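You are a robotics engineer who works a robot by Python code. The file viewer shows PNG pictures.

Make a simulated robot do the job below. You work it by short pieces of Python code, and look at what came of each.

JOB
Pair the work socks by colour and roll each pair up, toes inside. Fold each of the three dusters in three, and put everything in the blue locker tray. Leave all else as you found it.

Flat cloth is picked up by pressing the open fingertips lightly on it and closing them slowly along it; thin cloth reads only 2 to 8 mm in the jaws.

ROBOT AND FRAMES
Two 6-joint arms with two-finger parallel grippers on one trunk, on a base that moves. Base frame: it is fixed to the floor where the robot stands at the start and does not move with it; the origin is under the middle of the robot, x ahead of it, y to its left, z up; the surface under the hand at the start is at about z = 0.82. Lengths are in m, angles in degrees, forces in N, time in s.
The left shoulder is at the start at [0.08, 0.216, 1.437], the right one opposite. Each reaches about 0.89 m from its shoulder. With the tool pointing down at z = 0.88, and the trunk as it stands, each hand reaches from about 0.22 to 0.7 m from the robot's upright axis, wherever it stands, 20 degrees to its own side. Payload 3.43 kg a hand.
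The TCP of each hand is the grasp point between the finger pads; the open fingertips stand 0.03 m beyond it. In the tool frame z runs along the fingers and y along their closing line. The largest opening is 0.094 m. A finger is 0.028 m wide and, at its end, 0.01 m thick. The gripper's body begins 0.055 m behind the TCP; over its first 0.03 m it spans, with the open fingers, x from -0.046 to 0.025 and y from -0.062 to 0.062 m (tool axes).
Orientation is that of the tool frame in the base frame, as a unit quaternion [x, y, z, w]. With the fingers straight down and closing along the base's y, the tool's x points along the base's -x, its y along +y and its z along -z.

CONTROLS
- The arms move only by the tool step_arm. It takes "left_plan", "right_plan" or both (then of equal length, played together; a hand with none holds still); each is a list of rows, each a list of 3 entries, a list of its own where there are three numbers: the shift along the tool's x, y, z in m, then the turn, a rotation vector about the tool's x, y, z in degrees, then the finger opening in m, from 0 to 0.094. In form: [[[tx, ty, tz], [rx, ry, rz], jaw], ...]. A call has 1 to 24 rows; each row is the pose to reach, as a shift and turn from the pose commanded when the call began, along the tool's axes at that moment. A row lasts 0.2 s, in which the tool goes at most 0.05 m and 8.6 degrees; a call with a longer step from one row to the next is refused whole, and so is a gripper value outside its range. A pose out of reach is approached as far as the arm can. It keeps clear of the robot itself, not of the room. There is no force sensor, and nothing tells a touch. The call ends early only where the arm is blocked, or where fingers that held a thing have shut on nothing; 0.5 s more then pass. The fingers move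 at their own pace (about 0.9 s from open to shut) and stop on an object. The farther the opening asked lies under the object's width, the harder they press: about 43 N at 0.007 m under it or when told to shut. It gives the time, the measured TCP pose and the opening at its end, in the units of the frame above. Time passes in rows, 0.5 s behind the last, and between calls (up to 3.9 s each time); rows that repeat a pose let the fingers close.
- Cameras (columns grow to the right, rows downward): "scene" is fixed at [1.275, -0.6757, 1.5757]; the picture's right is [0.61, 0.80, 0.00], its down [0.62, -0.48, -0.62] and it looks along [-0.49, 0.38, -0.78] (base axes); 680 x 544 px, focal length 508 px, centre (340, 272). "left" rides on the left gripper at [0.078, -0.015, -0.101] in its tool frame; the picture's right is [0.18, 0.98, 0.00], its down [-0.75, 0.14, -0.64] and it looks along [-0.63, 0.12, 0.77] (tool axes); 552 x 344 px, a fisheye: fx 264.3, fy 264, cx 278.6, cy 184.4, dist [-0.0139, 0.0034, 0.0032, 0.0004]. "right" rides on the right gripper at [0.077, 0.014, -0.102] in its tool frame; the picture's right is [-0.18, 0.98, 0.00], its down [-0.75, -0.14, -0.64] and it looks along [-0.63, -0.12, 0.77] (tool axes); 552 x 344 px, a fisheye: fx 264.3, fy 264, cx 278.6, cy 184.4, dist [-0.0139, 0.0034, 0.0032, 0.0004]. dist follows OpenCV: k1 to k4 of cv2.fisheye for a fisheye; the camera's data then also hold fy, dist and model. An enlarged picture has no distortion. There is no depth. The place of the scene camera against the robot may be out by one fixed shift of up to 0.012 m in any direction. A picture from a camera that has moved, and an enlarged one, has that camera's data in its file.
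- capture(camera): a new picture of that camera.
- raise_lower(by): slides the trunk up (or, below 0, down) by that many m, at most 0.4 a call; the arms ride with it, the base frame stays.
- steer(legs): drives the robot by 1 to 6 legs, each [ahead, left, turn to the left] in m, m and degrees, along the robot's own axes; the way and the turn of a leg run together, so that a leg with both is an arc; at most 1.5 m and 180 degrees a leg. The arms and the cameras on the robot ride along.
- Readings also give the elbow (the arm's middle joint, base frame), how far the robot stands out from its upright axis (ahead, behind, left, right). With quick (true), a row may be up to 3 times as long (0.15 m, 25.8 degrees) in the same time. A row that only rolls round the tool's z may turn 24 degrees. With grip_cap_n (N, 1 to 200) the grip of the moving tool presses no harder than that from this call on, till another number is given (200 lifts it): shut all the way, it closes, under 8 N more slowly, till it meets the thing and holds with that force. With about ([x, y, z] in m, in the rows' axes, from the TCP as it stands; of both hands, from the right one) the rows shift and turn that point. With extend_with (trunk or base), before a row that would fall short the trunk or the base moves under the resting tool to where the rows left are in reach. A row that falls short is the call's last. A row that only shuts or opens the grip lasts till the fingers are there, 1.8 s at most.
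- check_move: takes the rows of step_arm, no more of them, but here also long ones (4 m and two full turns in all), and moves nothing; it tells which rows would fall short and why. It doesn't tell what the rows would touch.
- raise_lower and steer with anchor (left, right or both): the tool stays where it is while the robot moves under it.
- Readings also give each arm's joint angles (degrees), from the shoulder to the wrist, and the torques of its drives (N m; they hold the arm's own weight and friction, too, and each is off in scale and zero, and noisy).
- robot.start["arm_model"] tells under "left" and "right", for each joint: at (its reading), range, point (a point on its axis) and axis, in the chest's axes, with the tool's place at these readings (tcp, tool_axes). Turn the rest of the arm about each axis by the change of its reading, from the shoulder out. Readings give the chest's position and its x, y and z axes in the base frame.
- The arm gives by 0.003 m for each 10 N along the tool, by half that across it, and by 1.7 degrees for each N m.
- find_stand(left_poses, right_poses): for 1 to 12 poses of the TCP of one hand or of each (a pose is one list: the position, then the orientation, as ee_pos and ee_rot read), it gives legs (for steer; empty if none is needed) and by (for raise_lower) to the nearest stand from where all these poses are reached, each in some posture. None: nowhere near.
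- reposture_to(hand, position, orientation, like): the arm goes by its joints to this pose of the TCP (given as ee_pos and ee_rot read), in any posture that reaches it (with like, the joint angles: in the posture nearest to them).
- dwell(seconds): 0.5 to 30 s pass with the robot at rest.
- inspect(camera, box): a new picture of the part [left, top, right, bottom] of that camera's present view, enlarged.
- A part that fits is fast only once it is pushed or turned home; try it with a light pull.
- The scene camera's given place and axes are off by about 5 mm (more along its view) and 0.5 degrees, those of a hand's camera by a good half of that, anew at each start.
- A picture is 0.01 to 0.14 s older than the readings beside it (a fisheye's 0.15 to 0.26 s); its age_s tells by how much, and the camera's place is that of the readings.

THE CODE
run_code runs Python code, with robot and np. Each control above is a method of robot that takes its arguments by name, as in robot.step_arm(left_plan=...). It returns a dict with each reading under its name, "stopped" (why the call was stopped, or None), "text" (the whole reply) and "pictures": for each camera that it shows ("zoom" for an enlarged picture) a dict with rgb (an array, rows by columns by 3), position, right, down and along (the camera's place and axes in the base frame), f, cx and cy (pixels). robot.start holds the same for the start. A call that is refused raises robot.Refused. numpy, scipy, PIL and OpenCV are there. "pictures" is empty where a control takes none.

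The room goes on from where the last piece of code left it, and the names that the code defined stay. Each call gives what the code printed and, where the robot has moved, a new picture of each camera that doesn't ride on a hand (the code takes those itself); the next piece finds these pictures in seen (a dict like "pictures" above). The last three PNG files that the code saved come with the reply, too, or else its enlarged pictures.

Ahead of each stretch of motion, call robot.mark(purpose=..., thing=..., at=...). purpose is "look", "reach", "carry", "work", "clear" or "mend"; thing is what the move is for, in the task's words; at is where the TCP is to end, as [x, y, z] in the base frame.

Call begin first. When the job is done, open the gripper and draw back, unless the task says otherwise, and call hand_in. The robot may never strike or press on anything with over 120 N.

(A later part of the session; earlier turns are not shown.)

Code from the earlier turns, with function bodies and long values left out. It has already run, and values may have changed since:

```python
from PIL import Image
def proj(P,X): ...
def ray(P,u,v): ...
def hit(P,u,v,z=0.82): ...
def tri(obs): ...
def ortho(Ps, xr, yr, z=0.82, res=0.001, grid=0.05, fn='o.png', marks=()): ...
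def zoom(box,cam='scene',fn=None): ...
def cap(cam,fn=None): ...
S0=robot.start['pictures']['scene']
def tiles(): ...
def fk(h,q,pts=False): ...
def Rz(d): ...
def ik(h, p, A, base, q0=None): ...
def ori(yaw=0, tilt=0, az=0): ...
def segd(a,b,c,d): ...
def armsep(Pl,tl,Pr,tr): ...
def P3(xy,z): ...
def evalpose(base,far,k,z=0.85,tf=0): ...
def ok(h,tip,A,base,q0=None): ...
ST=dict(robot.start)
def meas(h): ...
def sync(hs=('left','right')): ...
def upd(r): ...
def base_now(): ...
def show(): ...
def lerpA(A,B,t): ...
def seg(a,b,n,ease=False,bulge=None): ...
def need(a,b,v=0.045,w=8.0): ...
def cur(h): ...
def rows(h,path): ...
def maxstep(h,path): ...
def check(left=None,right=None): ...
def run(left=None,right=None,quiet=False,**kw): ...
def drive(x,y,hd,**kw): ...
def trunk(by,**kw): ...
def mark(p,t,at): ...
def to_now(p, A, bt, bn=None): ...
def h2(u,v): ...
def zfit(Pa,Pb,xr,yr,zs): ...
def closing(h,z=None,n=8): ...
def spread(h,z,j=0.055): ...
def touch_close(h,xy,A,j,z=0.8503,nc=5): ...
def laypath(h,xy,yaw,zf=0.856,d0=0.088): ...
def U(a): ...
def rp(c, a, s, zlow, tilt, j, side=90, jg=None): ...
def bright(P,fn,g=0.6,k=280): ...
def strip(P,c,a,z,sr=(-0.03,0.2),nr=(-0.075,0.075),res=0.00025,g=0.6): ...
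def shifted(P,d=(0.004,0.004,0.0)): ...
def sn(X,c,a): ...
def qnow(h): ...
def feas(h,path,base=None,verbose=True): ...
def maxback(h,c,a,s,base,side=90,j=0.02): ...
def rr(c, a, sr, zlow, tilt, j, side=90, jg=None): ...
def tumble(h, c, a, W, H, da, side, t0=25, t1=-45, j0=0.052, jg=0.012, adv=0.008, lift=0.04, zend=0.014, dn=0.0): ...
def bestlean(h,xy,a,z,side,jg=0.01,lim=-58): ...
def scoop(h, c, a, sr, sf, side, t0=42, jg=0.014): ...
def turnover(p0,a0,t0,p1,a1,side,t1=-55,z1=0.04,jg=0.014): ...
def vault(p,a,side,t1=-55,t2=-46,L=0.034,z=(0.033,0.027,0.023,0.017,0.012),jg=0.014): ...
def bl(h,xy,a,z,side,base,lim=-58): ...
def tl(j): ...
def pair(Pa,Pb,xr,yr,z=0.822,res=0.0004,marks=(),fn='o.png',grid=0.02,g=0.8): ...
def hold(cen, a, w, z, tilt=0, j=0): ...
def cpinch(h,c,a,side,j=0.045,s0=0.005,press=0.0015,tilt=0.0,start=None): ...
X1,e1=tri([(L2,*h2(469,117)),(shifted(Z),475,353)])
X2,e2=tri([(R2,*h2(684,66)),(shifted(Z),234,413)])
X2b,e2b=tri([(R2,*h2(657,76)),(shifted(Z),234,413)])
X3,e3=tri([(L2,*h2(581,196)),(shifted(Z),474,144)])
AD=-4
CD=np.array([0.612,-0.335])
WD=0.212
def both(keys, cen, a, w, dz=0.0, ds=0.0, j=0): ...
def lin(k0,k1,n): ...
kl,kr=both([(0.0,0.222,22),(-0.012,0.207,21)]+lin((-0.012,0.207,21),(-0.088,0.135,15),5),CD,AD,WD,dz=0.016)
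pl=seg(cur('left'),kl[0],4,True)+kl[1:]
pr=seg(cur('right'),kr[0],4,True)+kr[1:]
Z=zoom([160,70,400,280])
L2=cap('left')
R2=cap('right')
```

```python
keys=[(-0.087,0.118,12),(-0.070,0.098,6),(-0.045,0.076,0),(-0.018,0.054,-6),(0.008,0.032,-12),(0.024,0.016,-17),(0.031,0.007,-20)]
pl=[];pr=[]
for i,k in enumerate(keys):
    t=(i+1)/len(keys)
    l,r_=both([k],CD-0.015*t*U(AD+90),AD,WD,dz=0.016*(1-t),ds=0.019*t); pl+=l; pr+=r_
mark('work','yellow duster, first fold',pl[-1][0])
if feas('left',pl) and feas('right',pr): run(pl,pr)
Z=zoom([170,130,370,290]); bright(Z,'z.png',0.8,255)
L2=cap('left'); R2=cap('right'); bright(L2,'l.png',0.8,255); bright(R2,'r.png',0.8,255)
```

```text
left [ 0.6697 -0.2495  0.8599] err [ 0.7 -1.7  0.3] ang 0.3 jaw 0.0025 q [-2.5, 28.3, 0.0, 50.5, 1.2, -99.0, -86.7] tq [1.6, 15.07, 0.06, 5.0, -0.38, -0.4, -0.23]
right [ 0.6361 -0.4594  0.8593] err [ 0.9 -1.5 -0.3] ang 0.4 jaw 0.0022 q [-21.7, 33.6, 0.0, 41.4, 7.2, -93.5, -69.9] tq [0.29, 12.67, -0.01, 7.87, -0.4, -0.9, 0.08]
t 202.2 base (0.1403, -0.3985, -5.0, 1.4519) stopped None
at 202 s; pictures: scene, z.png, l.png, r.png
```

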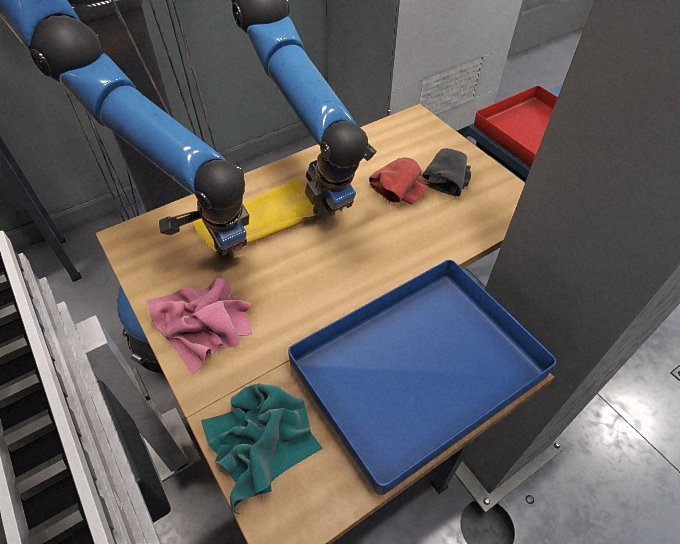

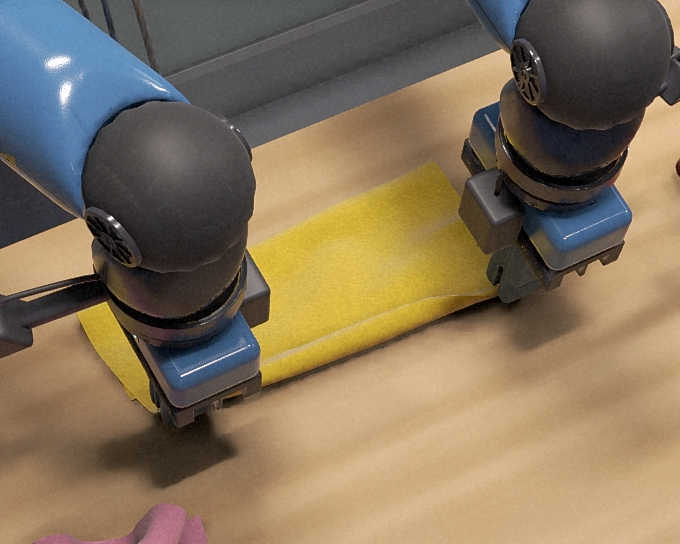

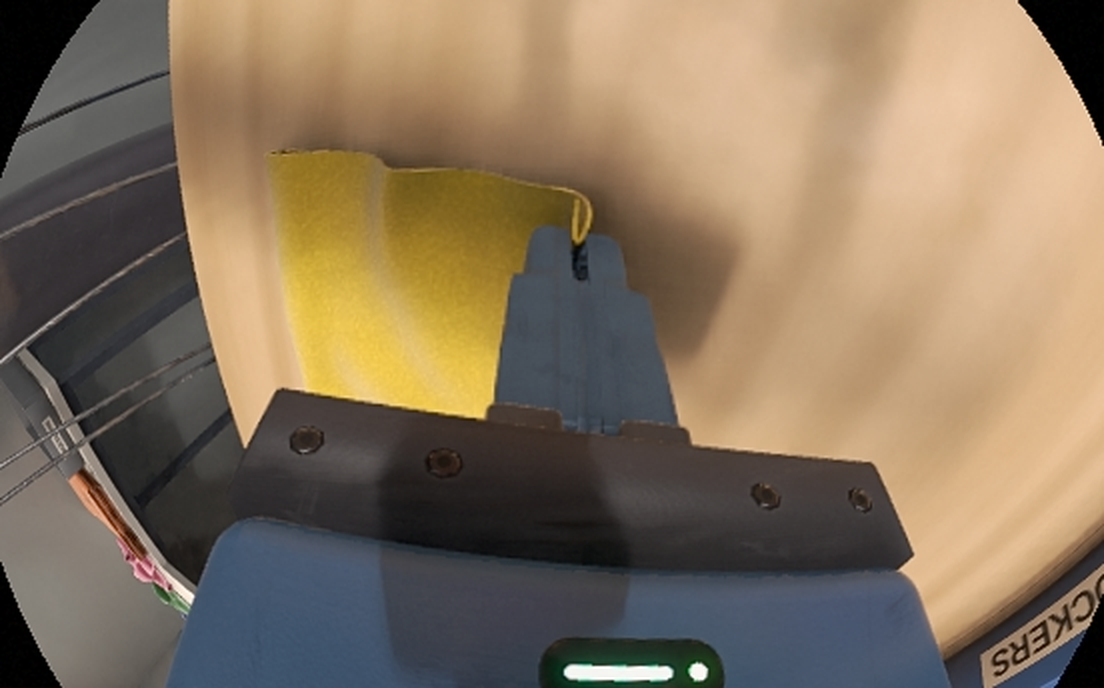

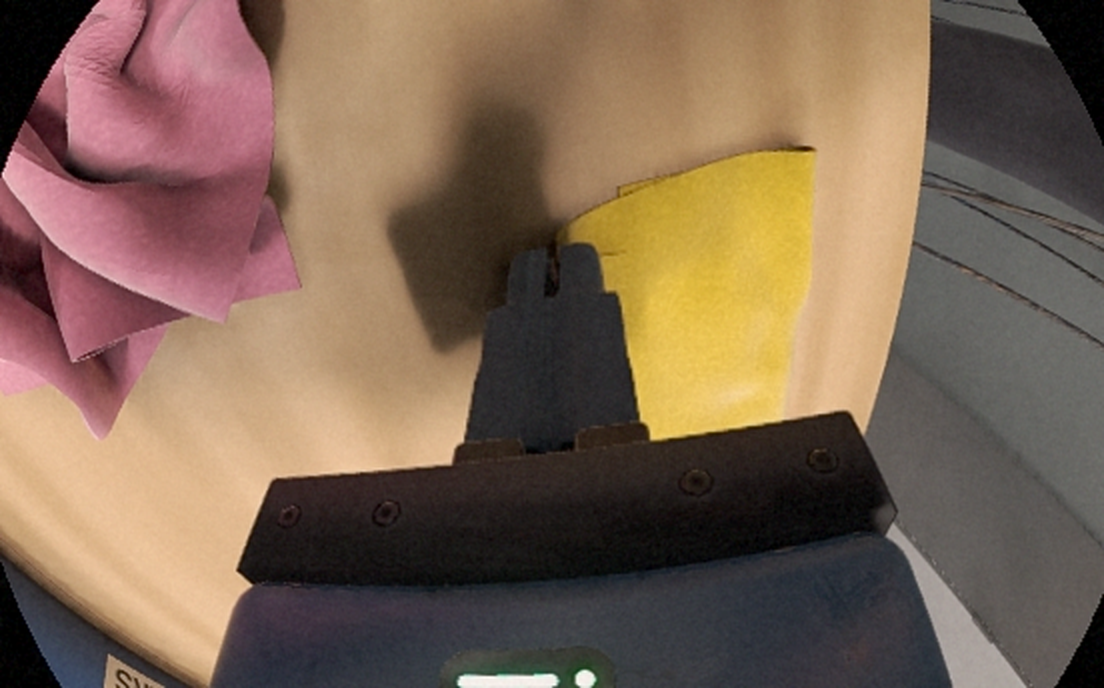

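```python
for nm,X in (('L fold',hit(L2,*h2(268,155),0.826)),('L fold scene',hit(shifted(Z),433,162,0.826)),('R fold',hit(R2,*h2(816,150),0.826)),('R fold scene',hit(shifted(Z),78,320,0.826)),('R corner',hit(R2,*h2(618,187),0.8215)),('R corner scene',hit(shifted(Z),134,400,0.8215))):
    print(nm,sn(X,CD,AD))
_=ortho([shifted(Z)],(0.48,0.72),(-0.50,-0.18),z=0.825,res=0.0004,grid=0.02,fn='o1.png')
```

```text
L fold [-0.0836  0.1016  0.0055]
L fold scene [-0.0807  0.1036  0.0055]
R fold [-0.0823 -0.1412  0.0055]
R fold scene [-0.0752 -0.1455  0.0055]
R corner [-0.005  -0.1429  0.001 ]
R corner scene [-0.0022 -0.143   0.001 ]
at 202 s; pictures: o1.png
```

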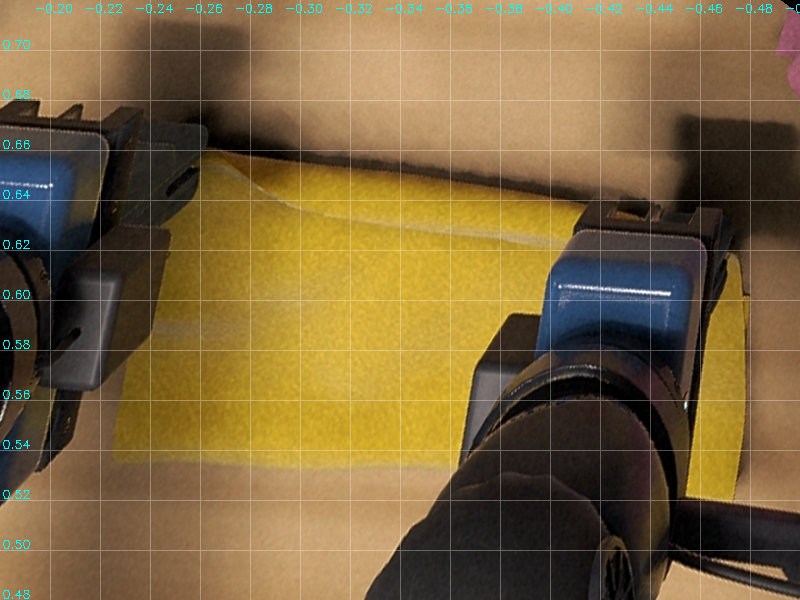

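```python
CD1=CD-0.015*U(AD+90)
pl,pr=both([(0.040,0.006,-18,0.022),(0.054,0.005,-14,0.03),(0.070,0.005,-10,0.03),(0.082,0.018,-5,0.03)],CD1,AD,WD,ds=0.012)
l,r_=both([(-0.072,0.04,14,0.034)],CD-0.019*U(AD+90),AD,0.205)
pl+=seg(pl[-1],l[0],6,True,bulge=[0,0,0.025]); pr+=seg(pr[-1],r_[0],6,True,bulge=[0,0,0.025])
mark('clear','yellow duster',pl[-1][0])
if feas('left',pl) and feas('right',pr): run(pl,pr)
Z=zoom([170,130,370,290]); bright(Z,'z.png',0.8,255)
L2=cap('left'); R2=cap('right')
Image.fromarray(np.vstack([np.array(Image.fromarray(P['rgb']).resize((828,516),Image.LANCZOS)) for P in (L2,R2)])).save('lr.png')
_=ortho([shifted(Z)],(0.48,0.76),(-0.52,-0.18),z=0.823,res=0.0004,grid=0.02,fn='o1.png')
```

```text
left [ 0.538  -0.247   0.8967] err [-0.8 -0.8  0.6] ang 0.3 jaw 0.0325 q [-7.3, -15.5, 0.0, 112.6, -2.1, -83.0, -82.1] tq [0.15, 3.48, 0.3, 5.81, -0.28, 0.46, -0.13]
right [ 0.5239 -0.4521  0.8966] err [-0.6 -1.4  0.5] ang 0.2 jaw 0.0332 q [-36.5, -5.2, 0.0, 103.3, -8.0, -86.5, -54.6] tq [0.51, 5.71, 0.21, 9.01, -0.23, 0.28, 0.02]
t 204.7 base (0.1403, -0.3985, -5.0, 1.4519) stopped None
at 205 s; pictures: scene, z.png, lr.png, o1.png
```

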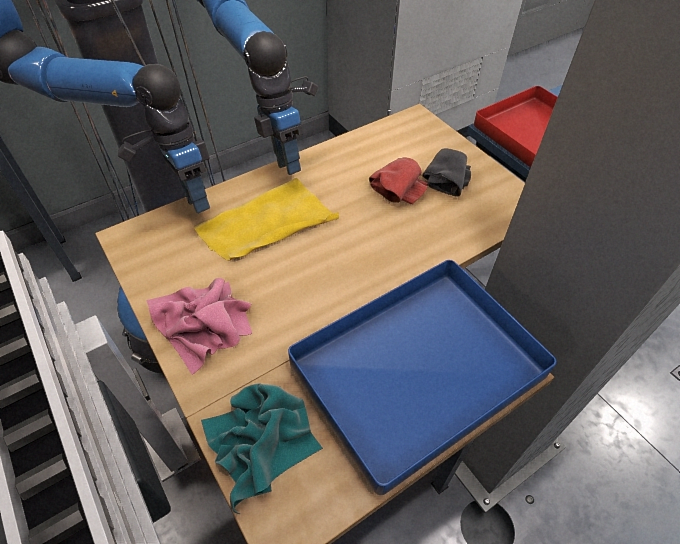

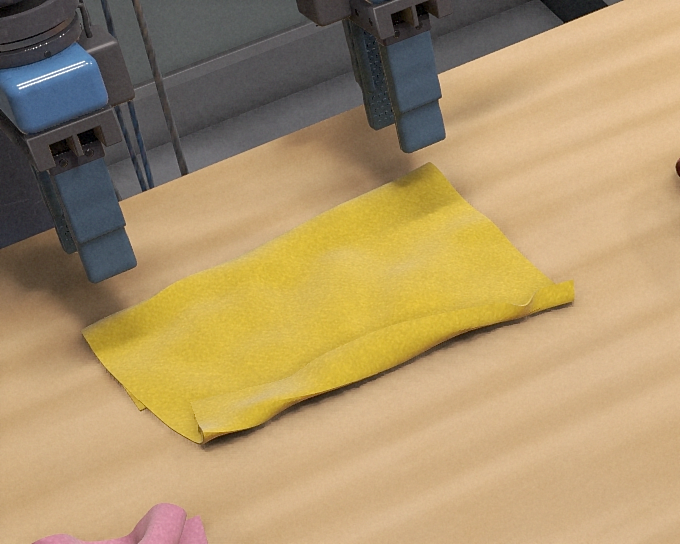

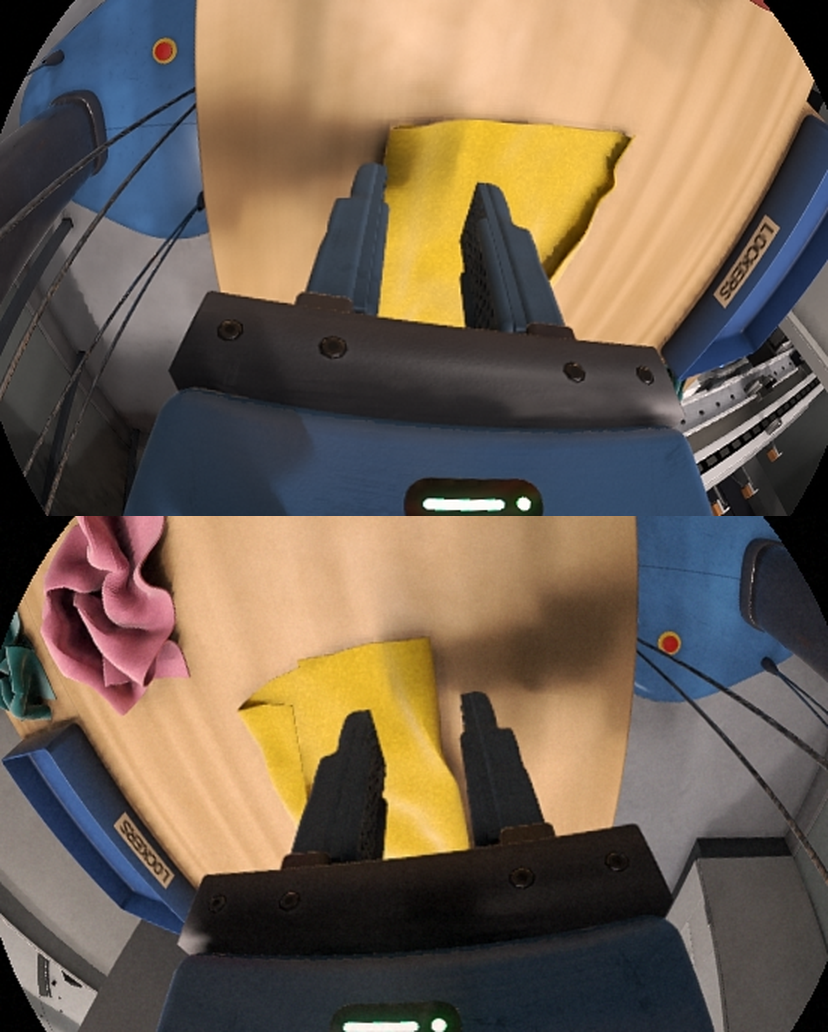

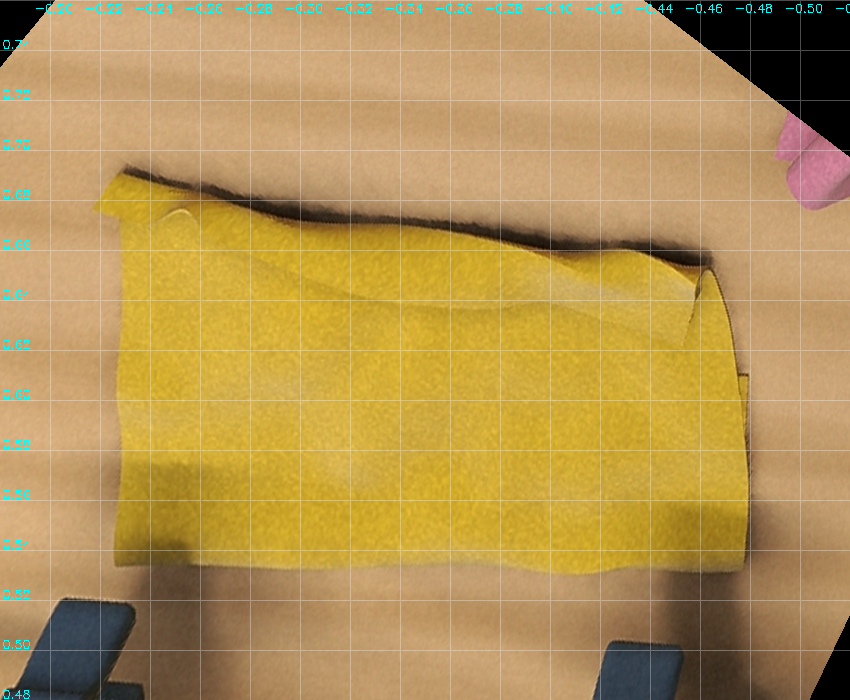

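```python
def h15(u,v): return ((u+0.5)/1.5-0.5,(v+0.5)/1.5-0.5)
FL_=hit(L2,*h15(389,127),0.825)[:2]; FR_=hit(R2,*h15(429,638-516),0.825)[:2]
FL2=hit(L2,*h15(385,190),0.825)[:2]; FR2=hit(R2,*h15(437,700-516),0.825)[:2]
print(FL_,FR_,FL2,FR2,np.linalg.norm(FL_-FR_))
def foldpinch(h,c,a,side,j=0.026,sr=-0.004,press=0.0015):
    tl=lambda jj: min(14,np.degrees(np.arcsin(0.0022/(jj+0.01))))
    sf=sr+j
    g0=rp(c,a,sf-j/2-0.002,0.012,tl(j)+3,j,side); g1=rp(c,a,sf-j/2,-press,tl(j),j,side)
    pa=seg(cur(h),g0,max(2,need(cur(h),g0,0.03)))+seg(g0,g1,2)
    for jj in np.linspace(j,0.013,4)[1:]: pa.append(rp(c,a,sf-jj/2,-press,tl(jj),jj,side))
    pa+=[rp(c,a,sf-0.003,-press,9,0,side,jg=0.004)]*2
    return pa
af=np.degrees(np.arctan2(*(FL_-FR_)[::-1]))-90; print(af)
cl=FL_+[0.001,0]-0.017*U(af+90); cr_=FR_+[0.003,0]+0.017*U(af+90)
pl=foldpinch('left',cl,af,-90); pr=foldpinch('right',cr_,af,90)
mark('reach','yellow duster, fold',pl[-1][0])
if feas('left',pl) and feas('right',pr): run(pl,pr)
def lr(fn='lr.png',box=[190,50,370,190]):
    ims=[zoom(box,h)['rgb'] for h in ('left','right')]
    Image.fromarray(np.clip((np.hstack(ims)/255.)**0.75*260,0,255).astype(np.uint8)).save(fn)
lr()
Z=zoom([170,130,370,290]); bright(Z,'z.png',0.8,255)
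```

```text
[ 0.53993049 -0.22796362] [ 0.53070351 -0.47551467] [ 0.54057684 -0.26078519] [ 0.53465541 -0.44350948] 0.24772295384839657
-2.1345985340654607
left [ 0.5547 -0.2464  0.8511] err [ 0.1 -0.9  0.6] ang 0.3 jaw 0.0022 q [-6.2, -9.7, 0.0, 100.1, -1.3, -81.6, -81.4] tq [0.52, 2.89, -0.37, 5.4, -0.21, 0.09, -0.25]
right [ 0.5486 -0.4598  0.852 ] err [-0.  -0.7  1.5] ang 0.1 jaw 0.0025 q [-31.7, 0.1, 0.0, 90.2, -4.4, -82.5, -60.7] tq [0.34, 6.15, 0.22, 7.94, -0.3, 0.12, 0.02]
t 207.5 base (0.1404, -0.3984, -5.0, 1.4519) stopped None
at 207 s; pictures: scene, lr.png, z.png
```

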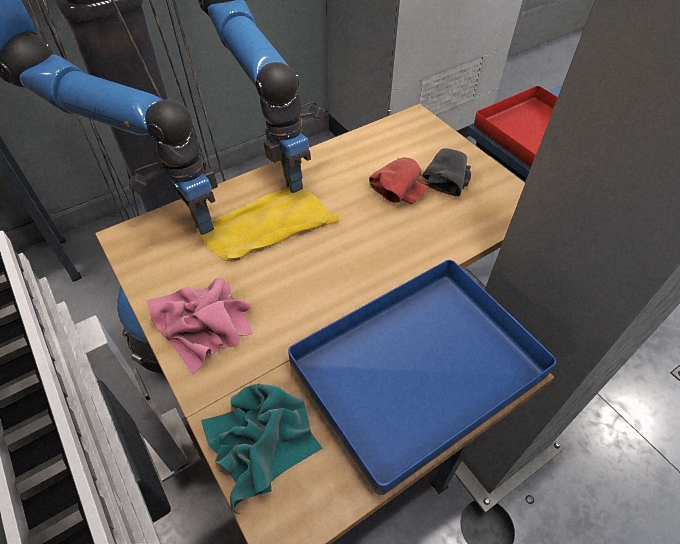

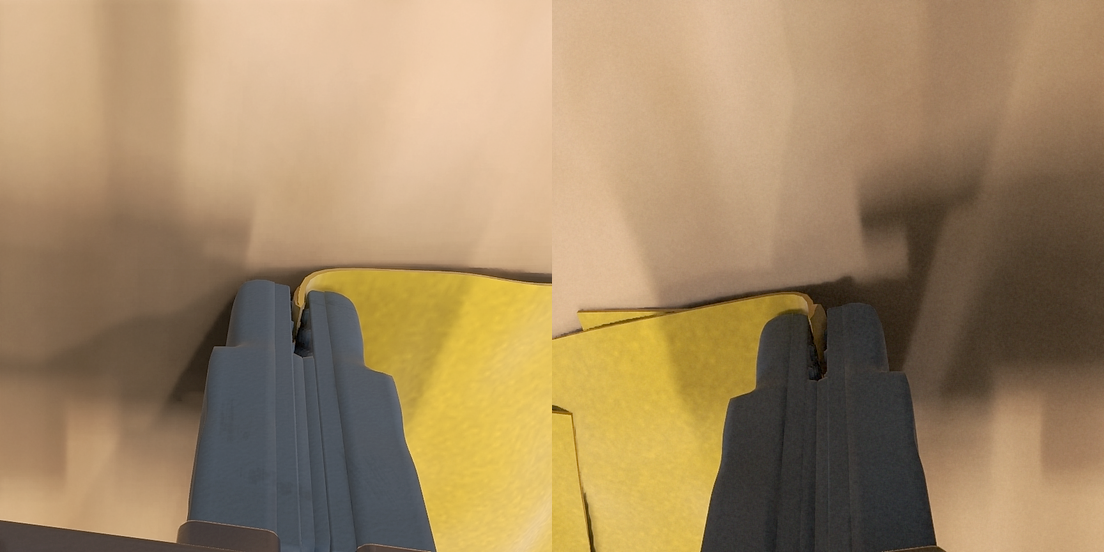

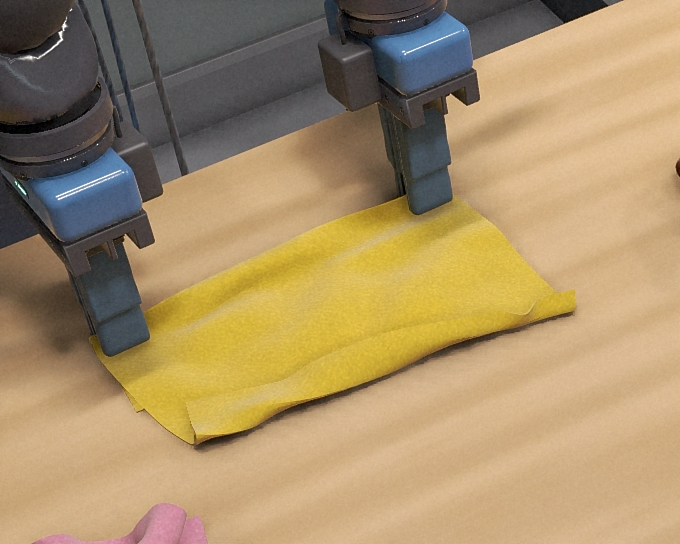

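```python
ZTr=zoom([280,250,570,500])
_=ortho([shifted(ZTr)],(0.88,1.2),(-0.54,-0.12),z=0.86,res=0.0006,grid=0.02,fn='o1.png')
R2=cap('right'); L2=cap('left')
Image.fromarray(np.hstack([ortho([P],(0.1,0.7),(-0.8,0.0),z=0.1,res=0.0015,grid=0.05,fn=None) for P in (L2,R2)])).save('o2.png')
AT=-3.5; CT=np.array([1.043,-0.328]); WF=float(np.linalg.norm(cur('left')[0][:2]-cur('right')[0][:2])); print(WF)
for cz in (1.22,1.25,1.28):
    BT=(0.243,-0.279,AT,cz)
    for k in ((0.02,0.20,45),(0.02,0.15,45),(0.10,0.085,52),(0.10,0.075,55),(0.038,0.014,45),(0.038,0.014,38),(-0.04,0.014,28),(-0.06,0.17,30)):
        l,r_=both([k],CT,AT,WF)
        a_=ik('left',l[0][0],l[0][1],BT,np.array([-10,40,50,0,-60,-80.])); b_=ik('right',r_[0][0],r_[0][1],BT,np.array([-10,40,50,0,-60,-80.]))
        print(cz,k,round(a_[1],4),round(b_[1],4),a_[0].round(),b_[0].round(),a_[2][2].round(2))
```

```text
0.2136578075192305
1.22 (0.02, 0.2, 45) 0.0 0.0 [-11.  53.  75.  -8. -83. -81.] [-11.  53.  75.  -8. -83. -81.] [ 0.64 -0.14  1.03]
1.22 (0.02, 0.15, 45) 0.0 0.0 [-11.  49.  73.  -8. -77. -81.] [-11.  49.  73.  -8. -77. -81.] [ 0.62 -0.14  1.01]
1.22 (0.1, 0.085, 52) 0.0 0.0 [-10.  58.  39. -11. -46. -76.] [-10.  58.  39. -11. -46. -77.] [ 0.65 -0.14  1.06]
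1.22 (0.1, 0.075, 55) 0.0 0.0 [-10.  55.  41. -12. -42. -75.] [-10.  55.  41. -12. -42. -75.] [ 0.65 -0.14  1.04]
1.22 (0.038, 0.014, 45) 0.0 0.0 [-10.  45.  54.  -9. -55. -78.] [-10.  45.  54.  -9. -55. -78.] [ 0.61 -0.14  0.99]
1.22 (0.038, 0.014, 38) 0.0 0.0 [-10.  51.  47.  -7. -60. -79.] [-10.  51.  47.  -7. -60. -79.] [ 0.63 -0.14  1.02]
1.22 (-0.04, 0.014, 28) 0.0 0.0 [-11.  42.  68.  -5. -82. -80.] [-11.  42.  68.  -5. -82. -80.] [ 0.6  -0.14  0.98]
1.22 (-0.06, 0.17, 30) 0.0 0.0 [ -11.   49.   84.   -6. -103.  -82.] [ -11.   49.   84.   -6. -103.  -82.] [ 0.62 -0.14  1.01]
1.25 (0.02, 0.2, 45) 0.0 0.0 [-11.  50.  74.  -8. -80. -81.] [-11.  50.  74.  -8. -80. -81.] [ 0.63 -0.14  1.05]
1.25 (0.02, 0.15, 45) 0.0 0.0 [-11.  46.  72.  -8. -74. -80.] [-11.  46.  72.  -8. -74. -80.] [ 0.62 -0.14  1.03]
1.25 (0.1, 0.085, 52) 0.0 0.0 [-10.  58.  33. -12. -40. -75.] [-10.  58.  33. -12. -40. -75.] [ 0.65 -0.14  1.09]
1.25 (0.1, 0.075, 55) 0.0 0.0 [-10.  56.  34. -14. -36. -73.] [-10.  56.  34. -14. -36. -73.] [ 0.65 -0.14  1.08]
1.25 (0.038, 0.014, 45) 0.0 0.0 [-10.  45.  49. -10. -50. -76.] [-10.  45.  49. -10. -50. -76.] [ 0.61 -0.14  1.02]
1.25 (0.038, 0.014, 38) 0.0 0.0 [-10.  51.  41.  -8. -55. -78.] [-10.  51.  41.  -8. -55. -78.] [ 0.63 -0.14  1.05]
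1.25 (-0.04, 0.014, 28) 0.0 0.0 [-11.  41.  64.  -5. -78. -79.] [-11.  41.  64.  -5. -78. -79.] [ 0.59 -0.13  1.  ]
1.25 (-0.06, 0.17, 30) 0.0 0.0 [ -11.   46.   84.   -6. -100.  -81.] [ -11.   46.   84.   -6. -100.  -81.] [ 0.61 -0.14  1.03]
1.28 (0.02, 0.2, 45) 0.0 0.0 [-11.  48.  73.  -8. -76. -81.] [-11.  48.  73.  -8. -76. -81.] [ 0.62 -0.14  1.06]
1.28 (0.02, 0.15, 45) 0.0 0.0 [-11.  45.  70.  -8. -70. -80.] [-11.  45.  70.  -8. -70. -80.] [ 0.61 -0.14  1.05]
1.28 (0.1, 0.085, 52) 0.0025 0.0024 [-10.  59.  25. -14. -33. -72.] [-10.  59.  25. -14. -33. -72.] [ 0.66 -0.14  1.13]
1.28 (0.1, 0.075, 55) 0.0024 0.0023 [-10.  58.  25. -17. -29. -70.] [-10.  58.  25. -17. -29. -70.] [ 0.65 -0.14  1.12]
1.28 (0.038, 0.014, 45) 0.0 0.0 [-10.  46.  42. -11. -44. -75.] [-10.  46.  42. -11. -44. -75.] [ 0.61 -0.14  1.06]
1.28 (0.038, 0.014, 38) 0.0 0.0 [-10.  53.  32.  -8. -48. -76.] [-10.  53.  32.  -8. -48. -76.] [ 0.64 -0.14  1.09]
1.28 (-0.04, 0.014, 28) 0.0 0.0 [-11.  40.  60.  -5. -73. -79.] [-11.  40.  60.  -5. -73. -79.] [ 0.59 -0.13  1.03]
1.28 (-0.06, 0.17, 30) 0.0 0.0 [-11.  44.  82.  -6. -96. -81.] [-11.  44.  82.  -6. -96. -81.] [ 0.6  -0.14  1.04]
at 207 s; pictures: o1.png, o2.png
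```

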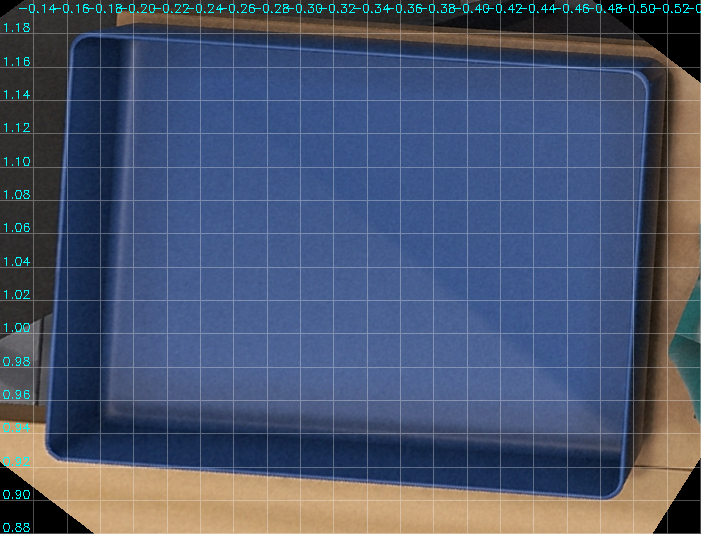

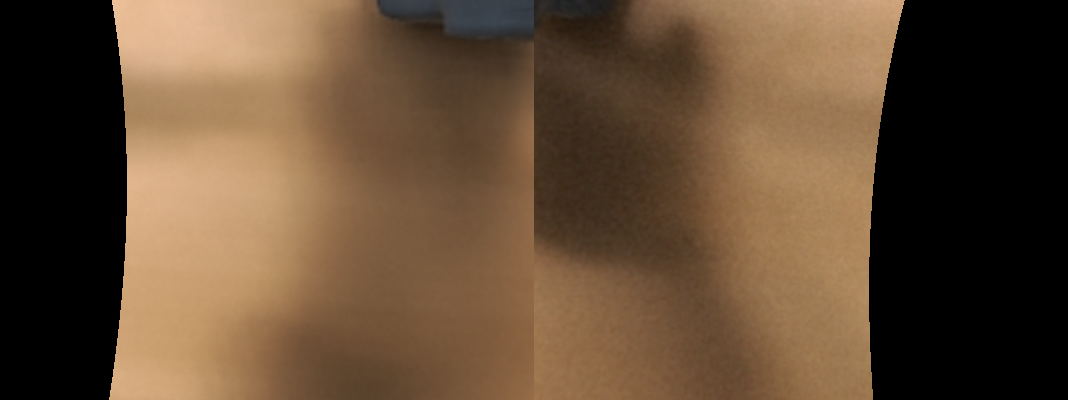

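```python
CT=np.array([1.040,-0.3285]); AT=-3.7
cen=(cur('left')[0][:2]+cur('right')[0][:2])/2
l,r_=hold([0.66,-0.42],-5,WF,0.25,34)
pl=seg(cur('left'),l,9,True,bulge=[-0.015,0.015,0.03]); pr=seg(cur('right'),r_,9,True,bulge=[-0.015,0.015,0.03])
mark('carry','yellow duster',[1.06,-0.22,0.86])
print(maxstep('left',pl))
if feas('left',pl) and feas('right',pr): run(pl,pr)
Z=zoom([100,60,340,290]); bright(Z,'z.png',0.8,255)
lr(box=[150,0,420,200])
```

```text
(np.float64(0.040300785311987046), np.float64(3.4859655248306742))
left [ 0.6525 -0.3132  1.1014] err [-0.1 -1.1 -0.4] ang 0.2 jaw 0.0022 q [-15.7, 3.3, 0.0, 127.4, -8.5, -97.6, -78.2] tq [1.51, 7.96, -0.4, 6.03, -0.27, 0.88, -0.32]
right [ 0.6342 -0.5268  1.1016] err [ 0.2 -1.8 -0.2] ang 0.3 jaw 0.0025 q [-22.7, 5.1, 0.0, 125.2, -12.9, -98.1, -72.4] tq [-0.13, 7.19, 0.02, 9.01, -0.47, 0.95, 0.06]
t 209.7 base (0.1404, -0.3985, -5.0, 1.4519) stopped None
at 211 s; pictures: scene, z.png, lr.png
```

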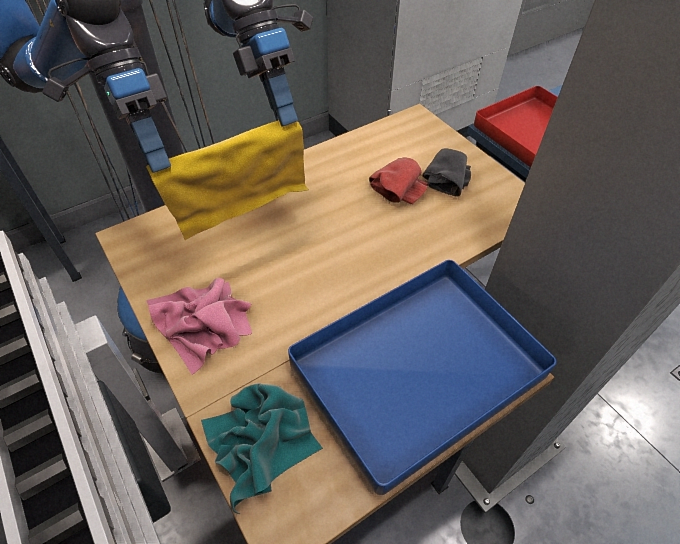

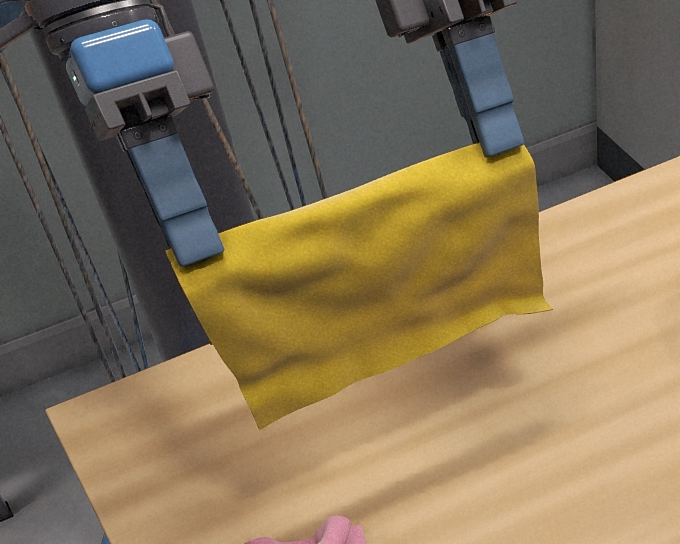

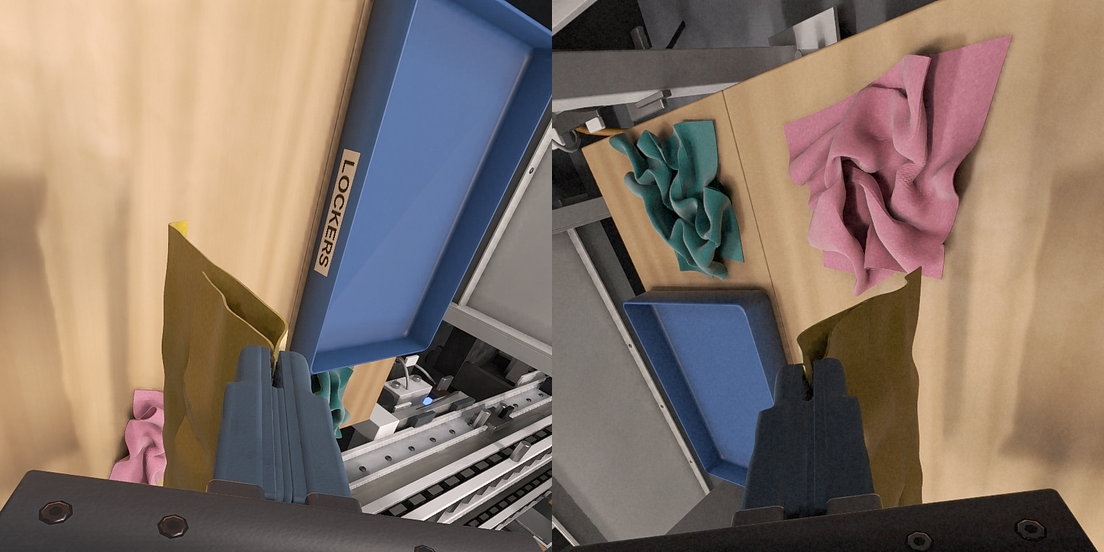

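```python
BT=(0.238,-0.277,AT,1.24)
l,r_=both([(-0.03,0.205,42)],CT,AT,WF)
tl_=to_now(l[0][0],l[0][1],BT)+(0,); tr_=to_now(r_[0][0],r_[0][1],BT)+(0,)
pl=seg(cur('left'),tl_,9,True); pr=seg(cur('right'),tr_,9,True)
mark('carry','yellow duster',[1.06,-0.22,0.86])
print(tl_[0],tr_[0],maxstep('left',pl))
if feas('left',pl) and feas('right',pr):
    run(pl,pr); drive(*BT[:3]); print(ST['text']); trunk(BT[3]-base_now()[3])
Z=zoom([250,200,570,500]); bright(Z,'z.png',0.8,255)
L2=cap('left'); R2=cap('right')
def lrfull(): Image.fromarray(np.vstack([np.array(Image.fromarray(P['rgb']).resize((828,516),Image.LANCZOS)) for P in (L2,R2)])).save('lr.png')
lrfull()
```

```text
[ 0.90045256 -0.35739537  1.26738935] [ 0.88183105 -0.57024014  1.26738935] (np.float64(0.04177131073926232), np.float64(1.1083676268861462))
left [ 0.9006 -0.3585  1.2675] err [ 0.1 -1.1  0.1] ang 0.3 jaw 0.0022 q [-11.8, 47.3, 0.0, 85.1, -7.6, -91.0, -81.7] tq [1.03, 19.64, -0.1, 6.04, -0.42, 0.93, -0.23]
right [ 0.8816 -0.5724  1.2673] err [-0.2 -2.2 -0.1] ang 0.2 jaw 0.0025 q [-10.9, 46.8, 0.0, 86.0, -7.3, -91.2, -81.7] tq [0.19, 16.84, 0.18, 8.46, -0.41, 1.18, 0.05]
t 213.2 base (0.1403, -0.3984, -5.0, 1.4519) stopped None
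left [ 0.9992 -0.2211  1.2661] err [0. 0. 0.] ang 0.0 jaw 0.0022 q [-11.8, 47.3, 0.0, 85.1, -7.6, -91.0, -81.7] tq [0.19, 20.74, 0.06, 5.99, -0.29, 0.92, -0.2]
right [ 0.9848 -0.4351  1.2664] err [0. 0. 0.] ang 0.0 jaw 0.0025 q [-10.9, 46.8, 0.0, 85.9, -7.4, -91.2, -81.6] tq [0.54, 16.61, 0.3, 8.65, -0.37, 1.02, -0.01]
t 215.5 base (0.2358, -0.2774, -3.6, 1.4519) stopped None
time_s: 215.5
left_ee_pos: [0.9992, -0.2211, 1.2661]
left_ee_rot: [0.683, 0.637, 0.244, 0.261]
left_gripper_width: 0.0022
left_joint angles: [-11.8, 47.3, 0.0, 85.1, -7.6, -91.0, -81.7]
left_joint torques: [0.19, 20.74, 0.06, 5.99, -0.29, 0.92, -0.2]
left_elbow: [0.61, -0.145, 1.233]
right_ee_pos: [0.9848, -0.4351, 1.2664]
right_ee_rot: [-0.637, 0.682, -0.261, 0.245]
right_gripper_width: 0.0025
right_joint angles: [-10.9, 46.8, 0.0, 85.9, -7.4, -91.2, -81.6]
right_joint torques: [0.54, 16.61, 0.3, 8.65, -0.37, 1.02, -0.01]
right_elbow: [0.59, -0.461, 1.231]
trunk travel left (down, up): [-0.783, 0.057]
robot x, y, heading: [0.2358, -0.2774, -3.6]
stands out: [0.79, 0.41, 0.38, 0.36]
chest position: [0.2382, -0.2764, 1.4519]
chest axes: [[0.9981, -0.062, -0.0014], [0.062, 0.9981, -0.0013], [0.0014, 0.0012, 1.0]]
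left [ 0.9973 -0.2226  1.0563] err [0. 0. 0.] ang 0.0 jaw 0.0022 q [-11.7, 47.3, 0.0, 85.1, -7.6, -91.1, -81.8] tq [0.93, 20.15, 0.25, 5.88, -0.39, 1.03, -0.15]
right [ 0.9831 -0.4369  1.0561] err [0. 0. 0.] ang 0.0 jaw 0.0025 q [-10.9, 46.9, 0.0, 85.9, -7.4, -91.2, -81.6] tq [0.23, 15.8, 0.08, 8.56, -0.44, 1.17, 0.02]
t 218.9 base (0.2356, -0.2776, -3.6, 1.2401) stopped None
at 220 s; pictures: scene, z.png, lr.png
```

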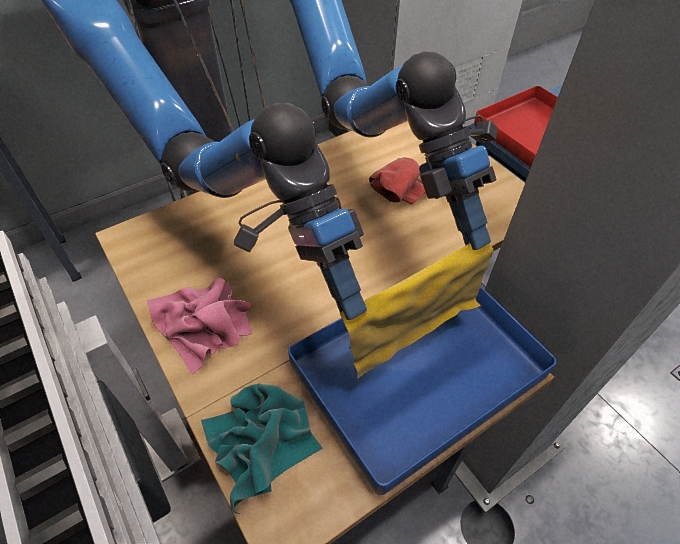

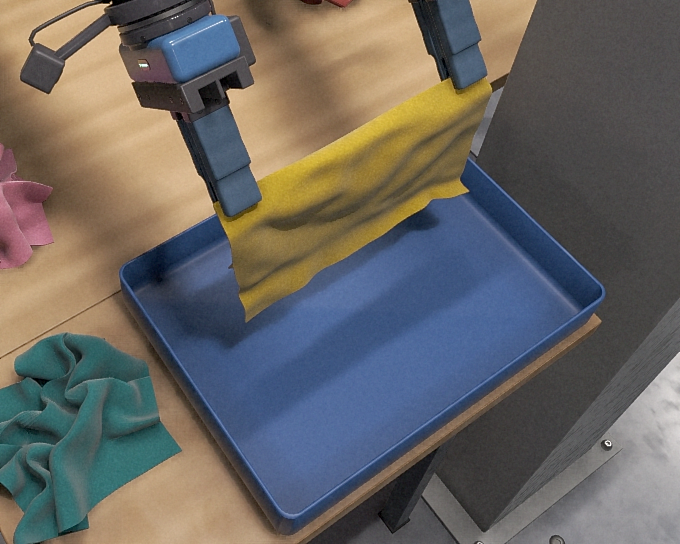

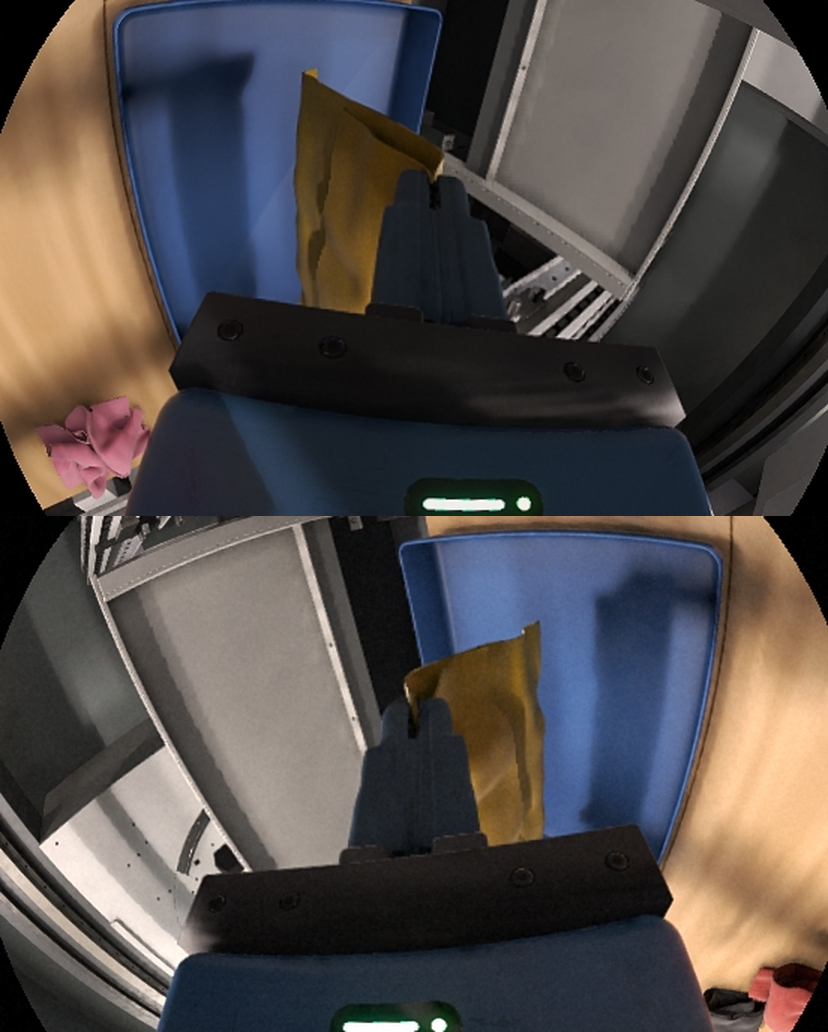

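```python
for o in ([(L2,*h15(317,69)),(shifted(Z),469,191)],[(R2,*h15(540,105)),(shifted(Z),246,322)],[(R2,*h15(523,114)),(shifted(Z),228,267)]):
    X,e=tri(o); print(sn(X,CT,AT),np.round(e,4))
for h in ('left','right'):
    p,A=meas(h); print(sn(p+0.03*A[:,2],CT,AT))
```

```text
[-0.0016  0.1255  0.0755] [0.0026 0.0026]
[-0.0103 -0.1137  0.0706] [0.0012 0.0012]
[-0.0311 -0.1229  0.1318] [0.0038 0.0038]
[-0.0294  0.1028  0.2135]
[-0.0297 -0.1118  0.2133]
at 220 s; pictures: none, as the robot has not moved
```

```python
keys=[(-0.028,0.19,42),(-0.024,0.165,42),(-0.010,0.149,43),(0.008,0.144,44),(0.027,0.139,45),(0.05,0.124,47),(0.074,0.104,49),(0.097,0.086,51)]
CT1=CT-0.002*U(AT+90)
pl,pr=both(keys,CT1,AT,WF)
mark('work','yellow duster, second fold',pl[-1][0])
if feas('left',pl) and feas('right',pr): run(pl,pr)
Z=zoom([300,260,570,500]); bright(Z,'z.png',0.8,255)
L2=cap('left'); R2=cap('right'); lrfull()
```

```text
left [ 1.121  -0.2288  0.9325] err [ 0.7 -0.2 -1.8] ang 0.3 jaw 0.0022 q [-9.9, 59.6, 0.0, 32.3, -11.8, -42.0, -75.0] tq [0.59, 23.56, -0.13, 6.84, -0.36, 1.11, -0.25]
right [ 1.1068 -0.4419  0.9333] err [ 0.3 -0.  -1. ] ang 0.4 jaw 0.0025 q [-9.5, 59.0, 0.0, 33.8, -11.1, -42.8, -75.4] tq [0.32, 19.38, 0.21, 10.45, -0.33, 1.21, 0.02]
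t 222.6 base (0.2356, -0.2776, -3.6, 1.24) stopped None
at 223 s; pictures: scene, z.png, lr.png
```

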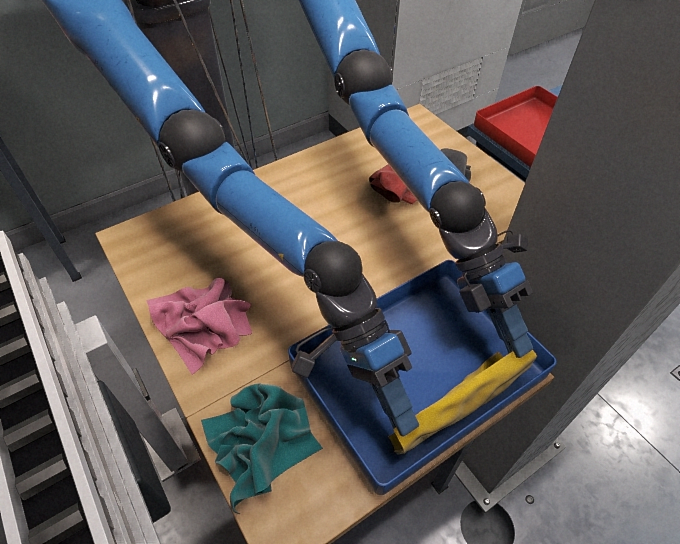

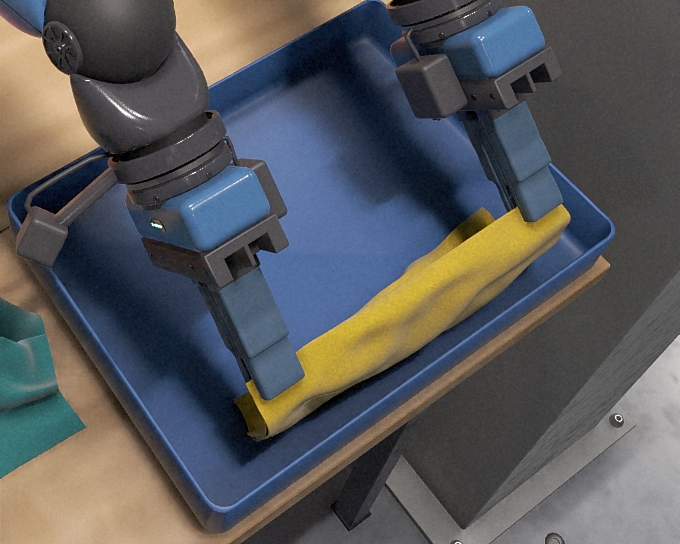

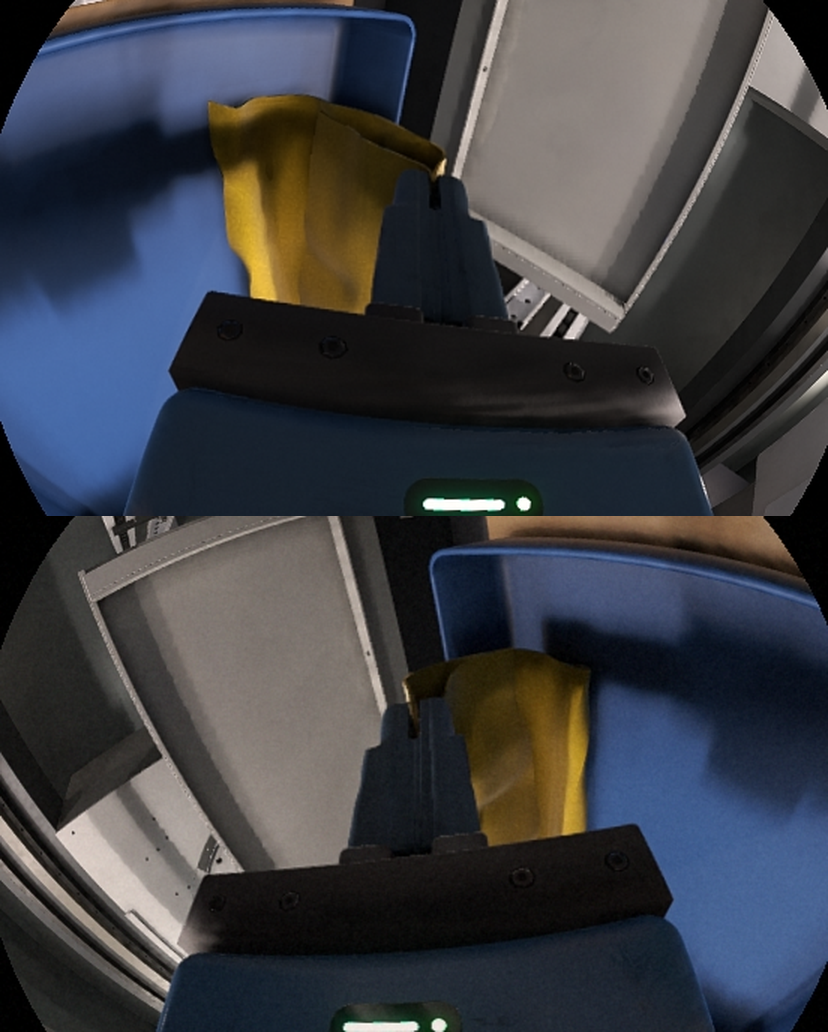

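```python
import inspect as _insp
L2=cap('left'); R2=cap('right'); lrfull()
S=cap('scene'); 
uv=proj(S,np.array([1.06,-0.33,0.85])); print(uv)
Z=zoom([uv[0]-90,uv[1]-72,uv[0]+90,uv[1]+72],fn='z.png')
print(base_now(), CT, CT1, AT, WF)
for h in ('left','right'): print(h, sn(meas(h)[0]+0.03*meas(h)[1][:,2],CT1,AT), ST[h+'_opening'] if h+'_opening' in ST else [k for k in ST if h in k])
```

```text
[431.22422559 367.80164537]
(0.2356, -0.2776, -3.6, 1.24) [ 1.04   -0.3285] [ 1.03987094 -0.33049583] -3.7 0.2136578075192305
left [0.0977 0.1069 0.0931] ['left_ee_pos', 'left_ee_rot', 'left_gripper_width', 'left_joint angles', 'left_joint torques', 'left_elbow', 'trunk travel left (down, up)', "left joints allow a turn about the tool's z of"]
right [ 0.0972 -0.1069  0.0938] ['right_ee_pos', 'right_ee_rot', 'right_gripper_width', 'right_joint angles', 'right_joint torques', 'right_elbow', "right joints allow a turn about the tool's z of", 'right hand out of reach, approached as far as the arm can']
at 223 s; pictures: lr.png, z.png
```

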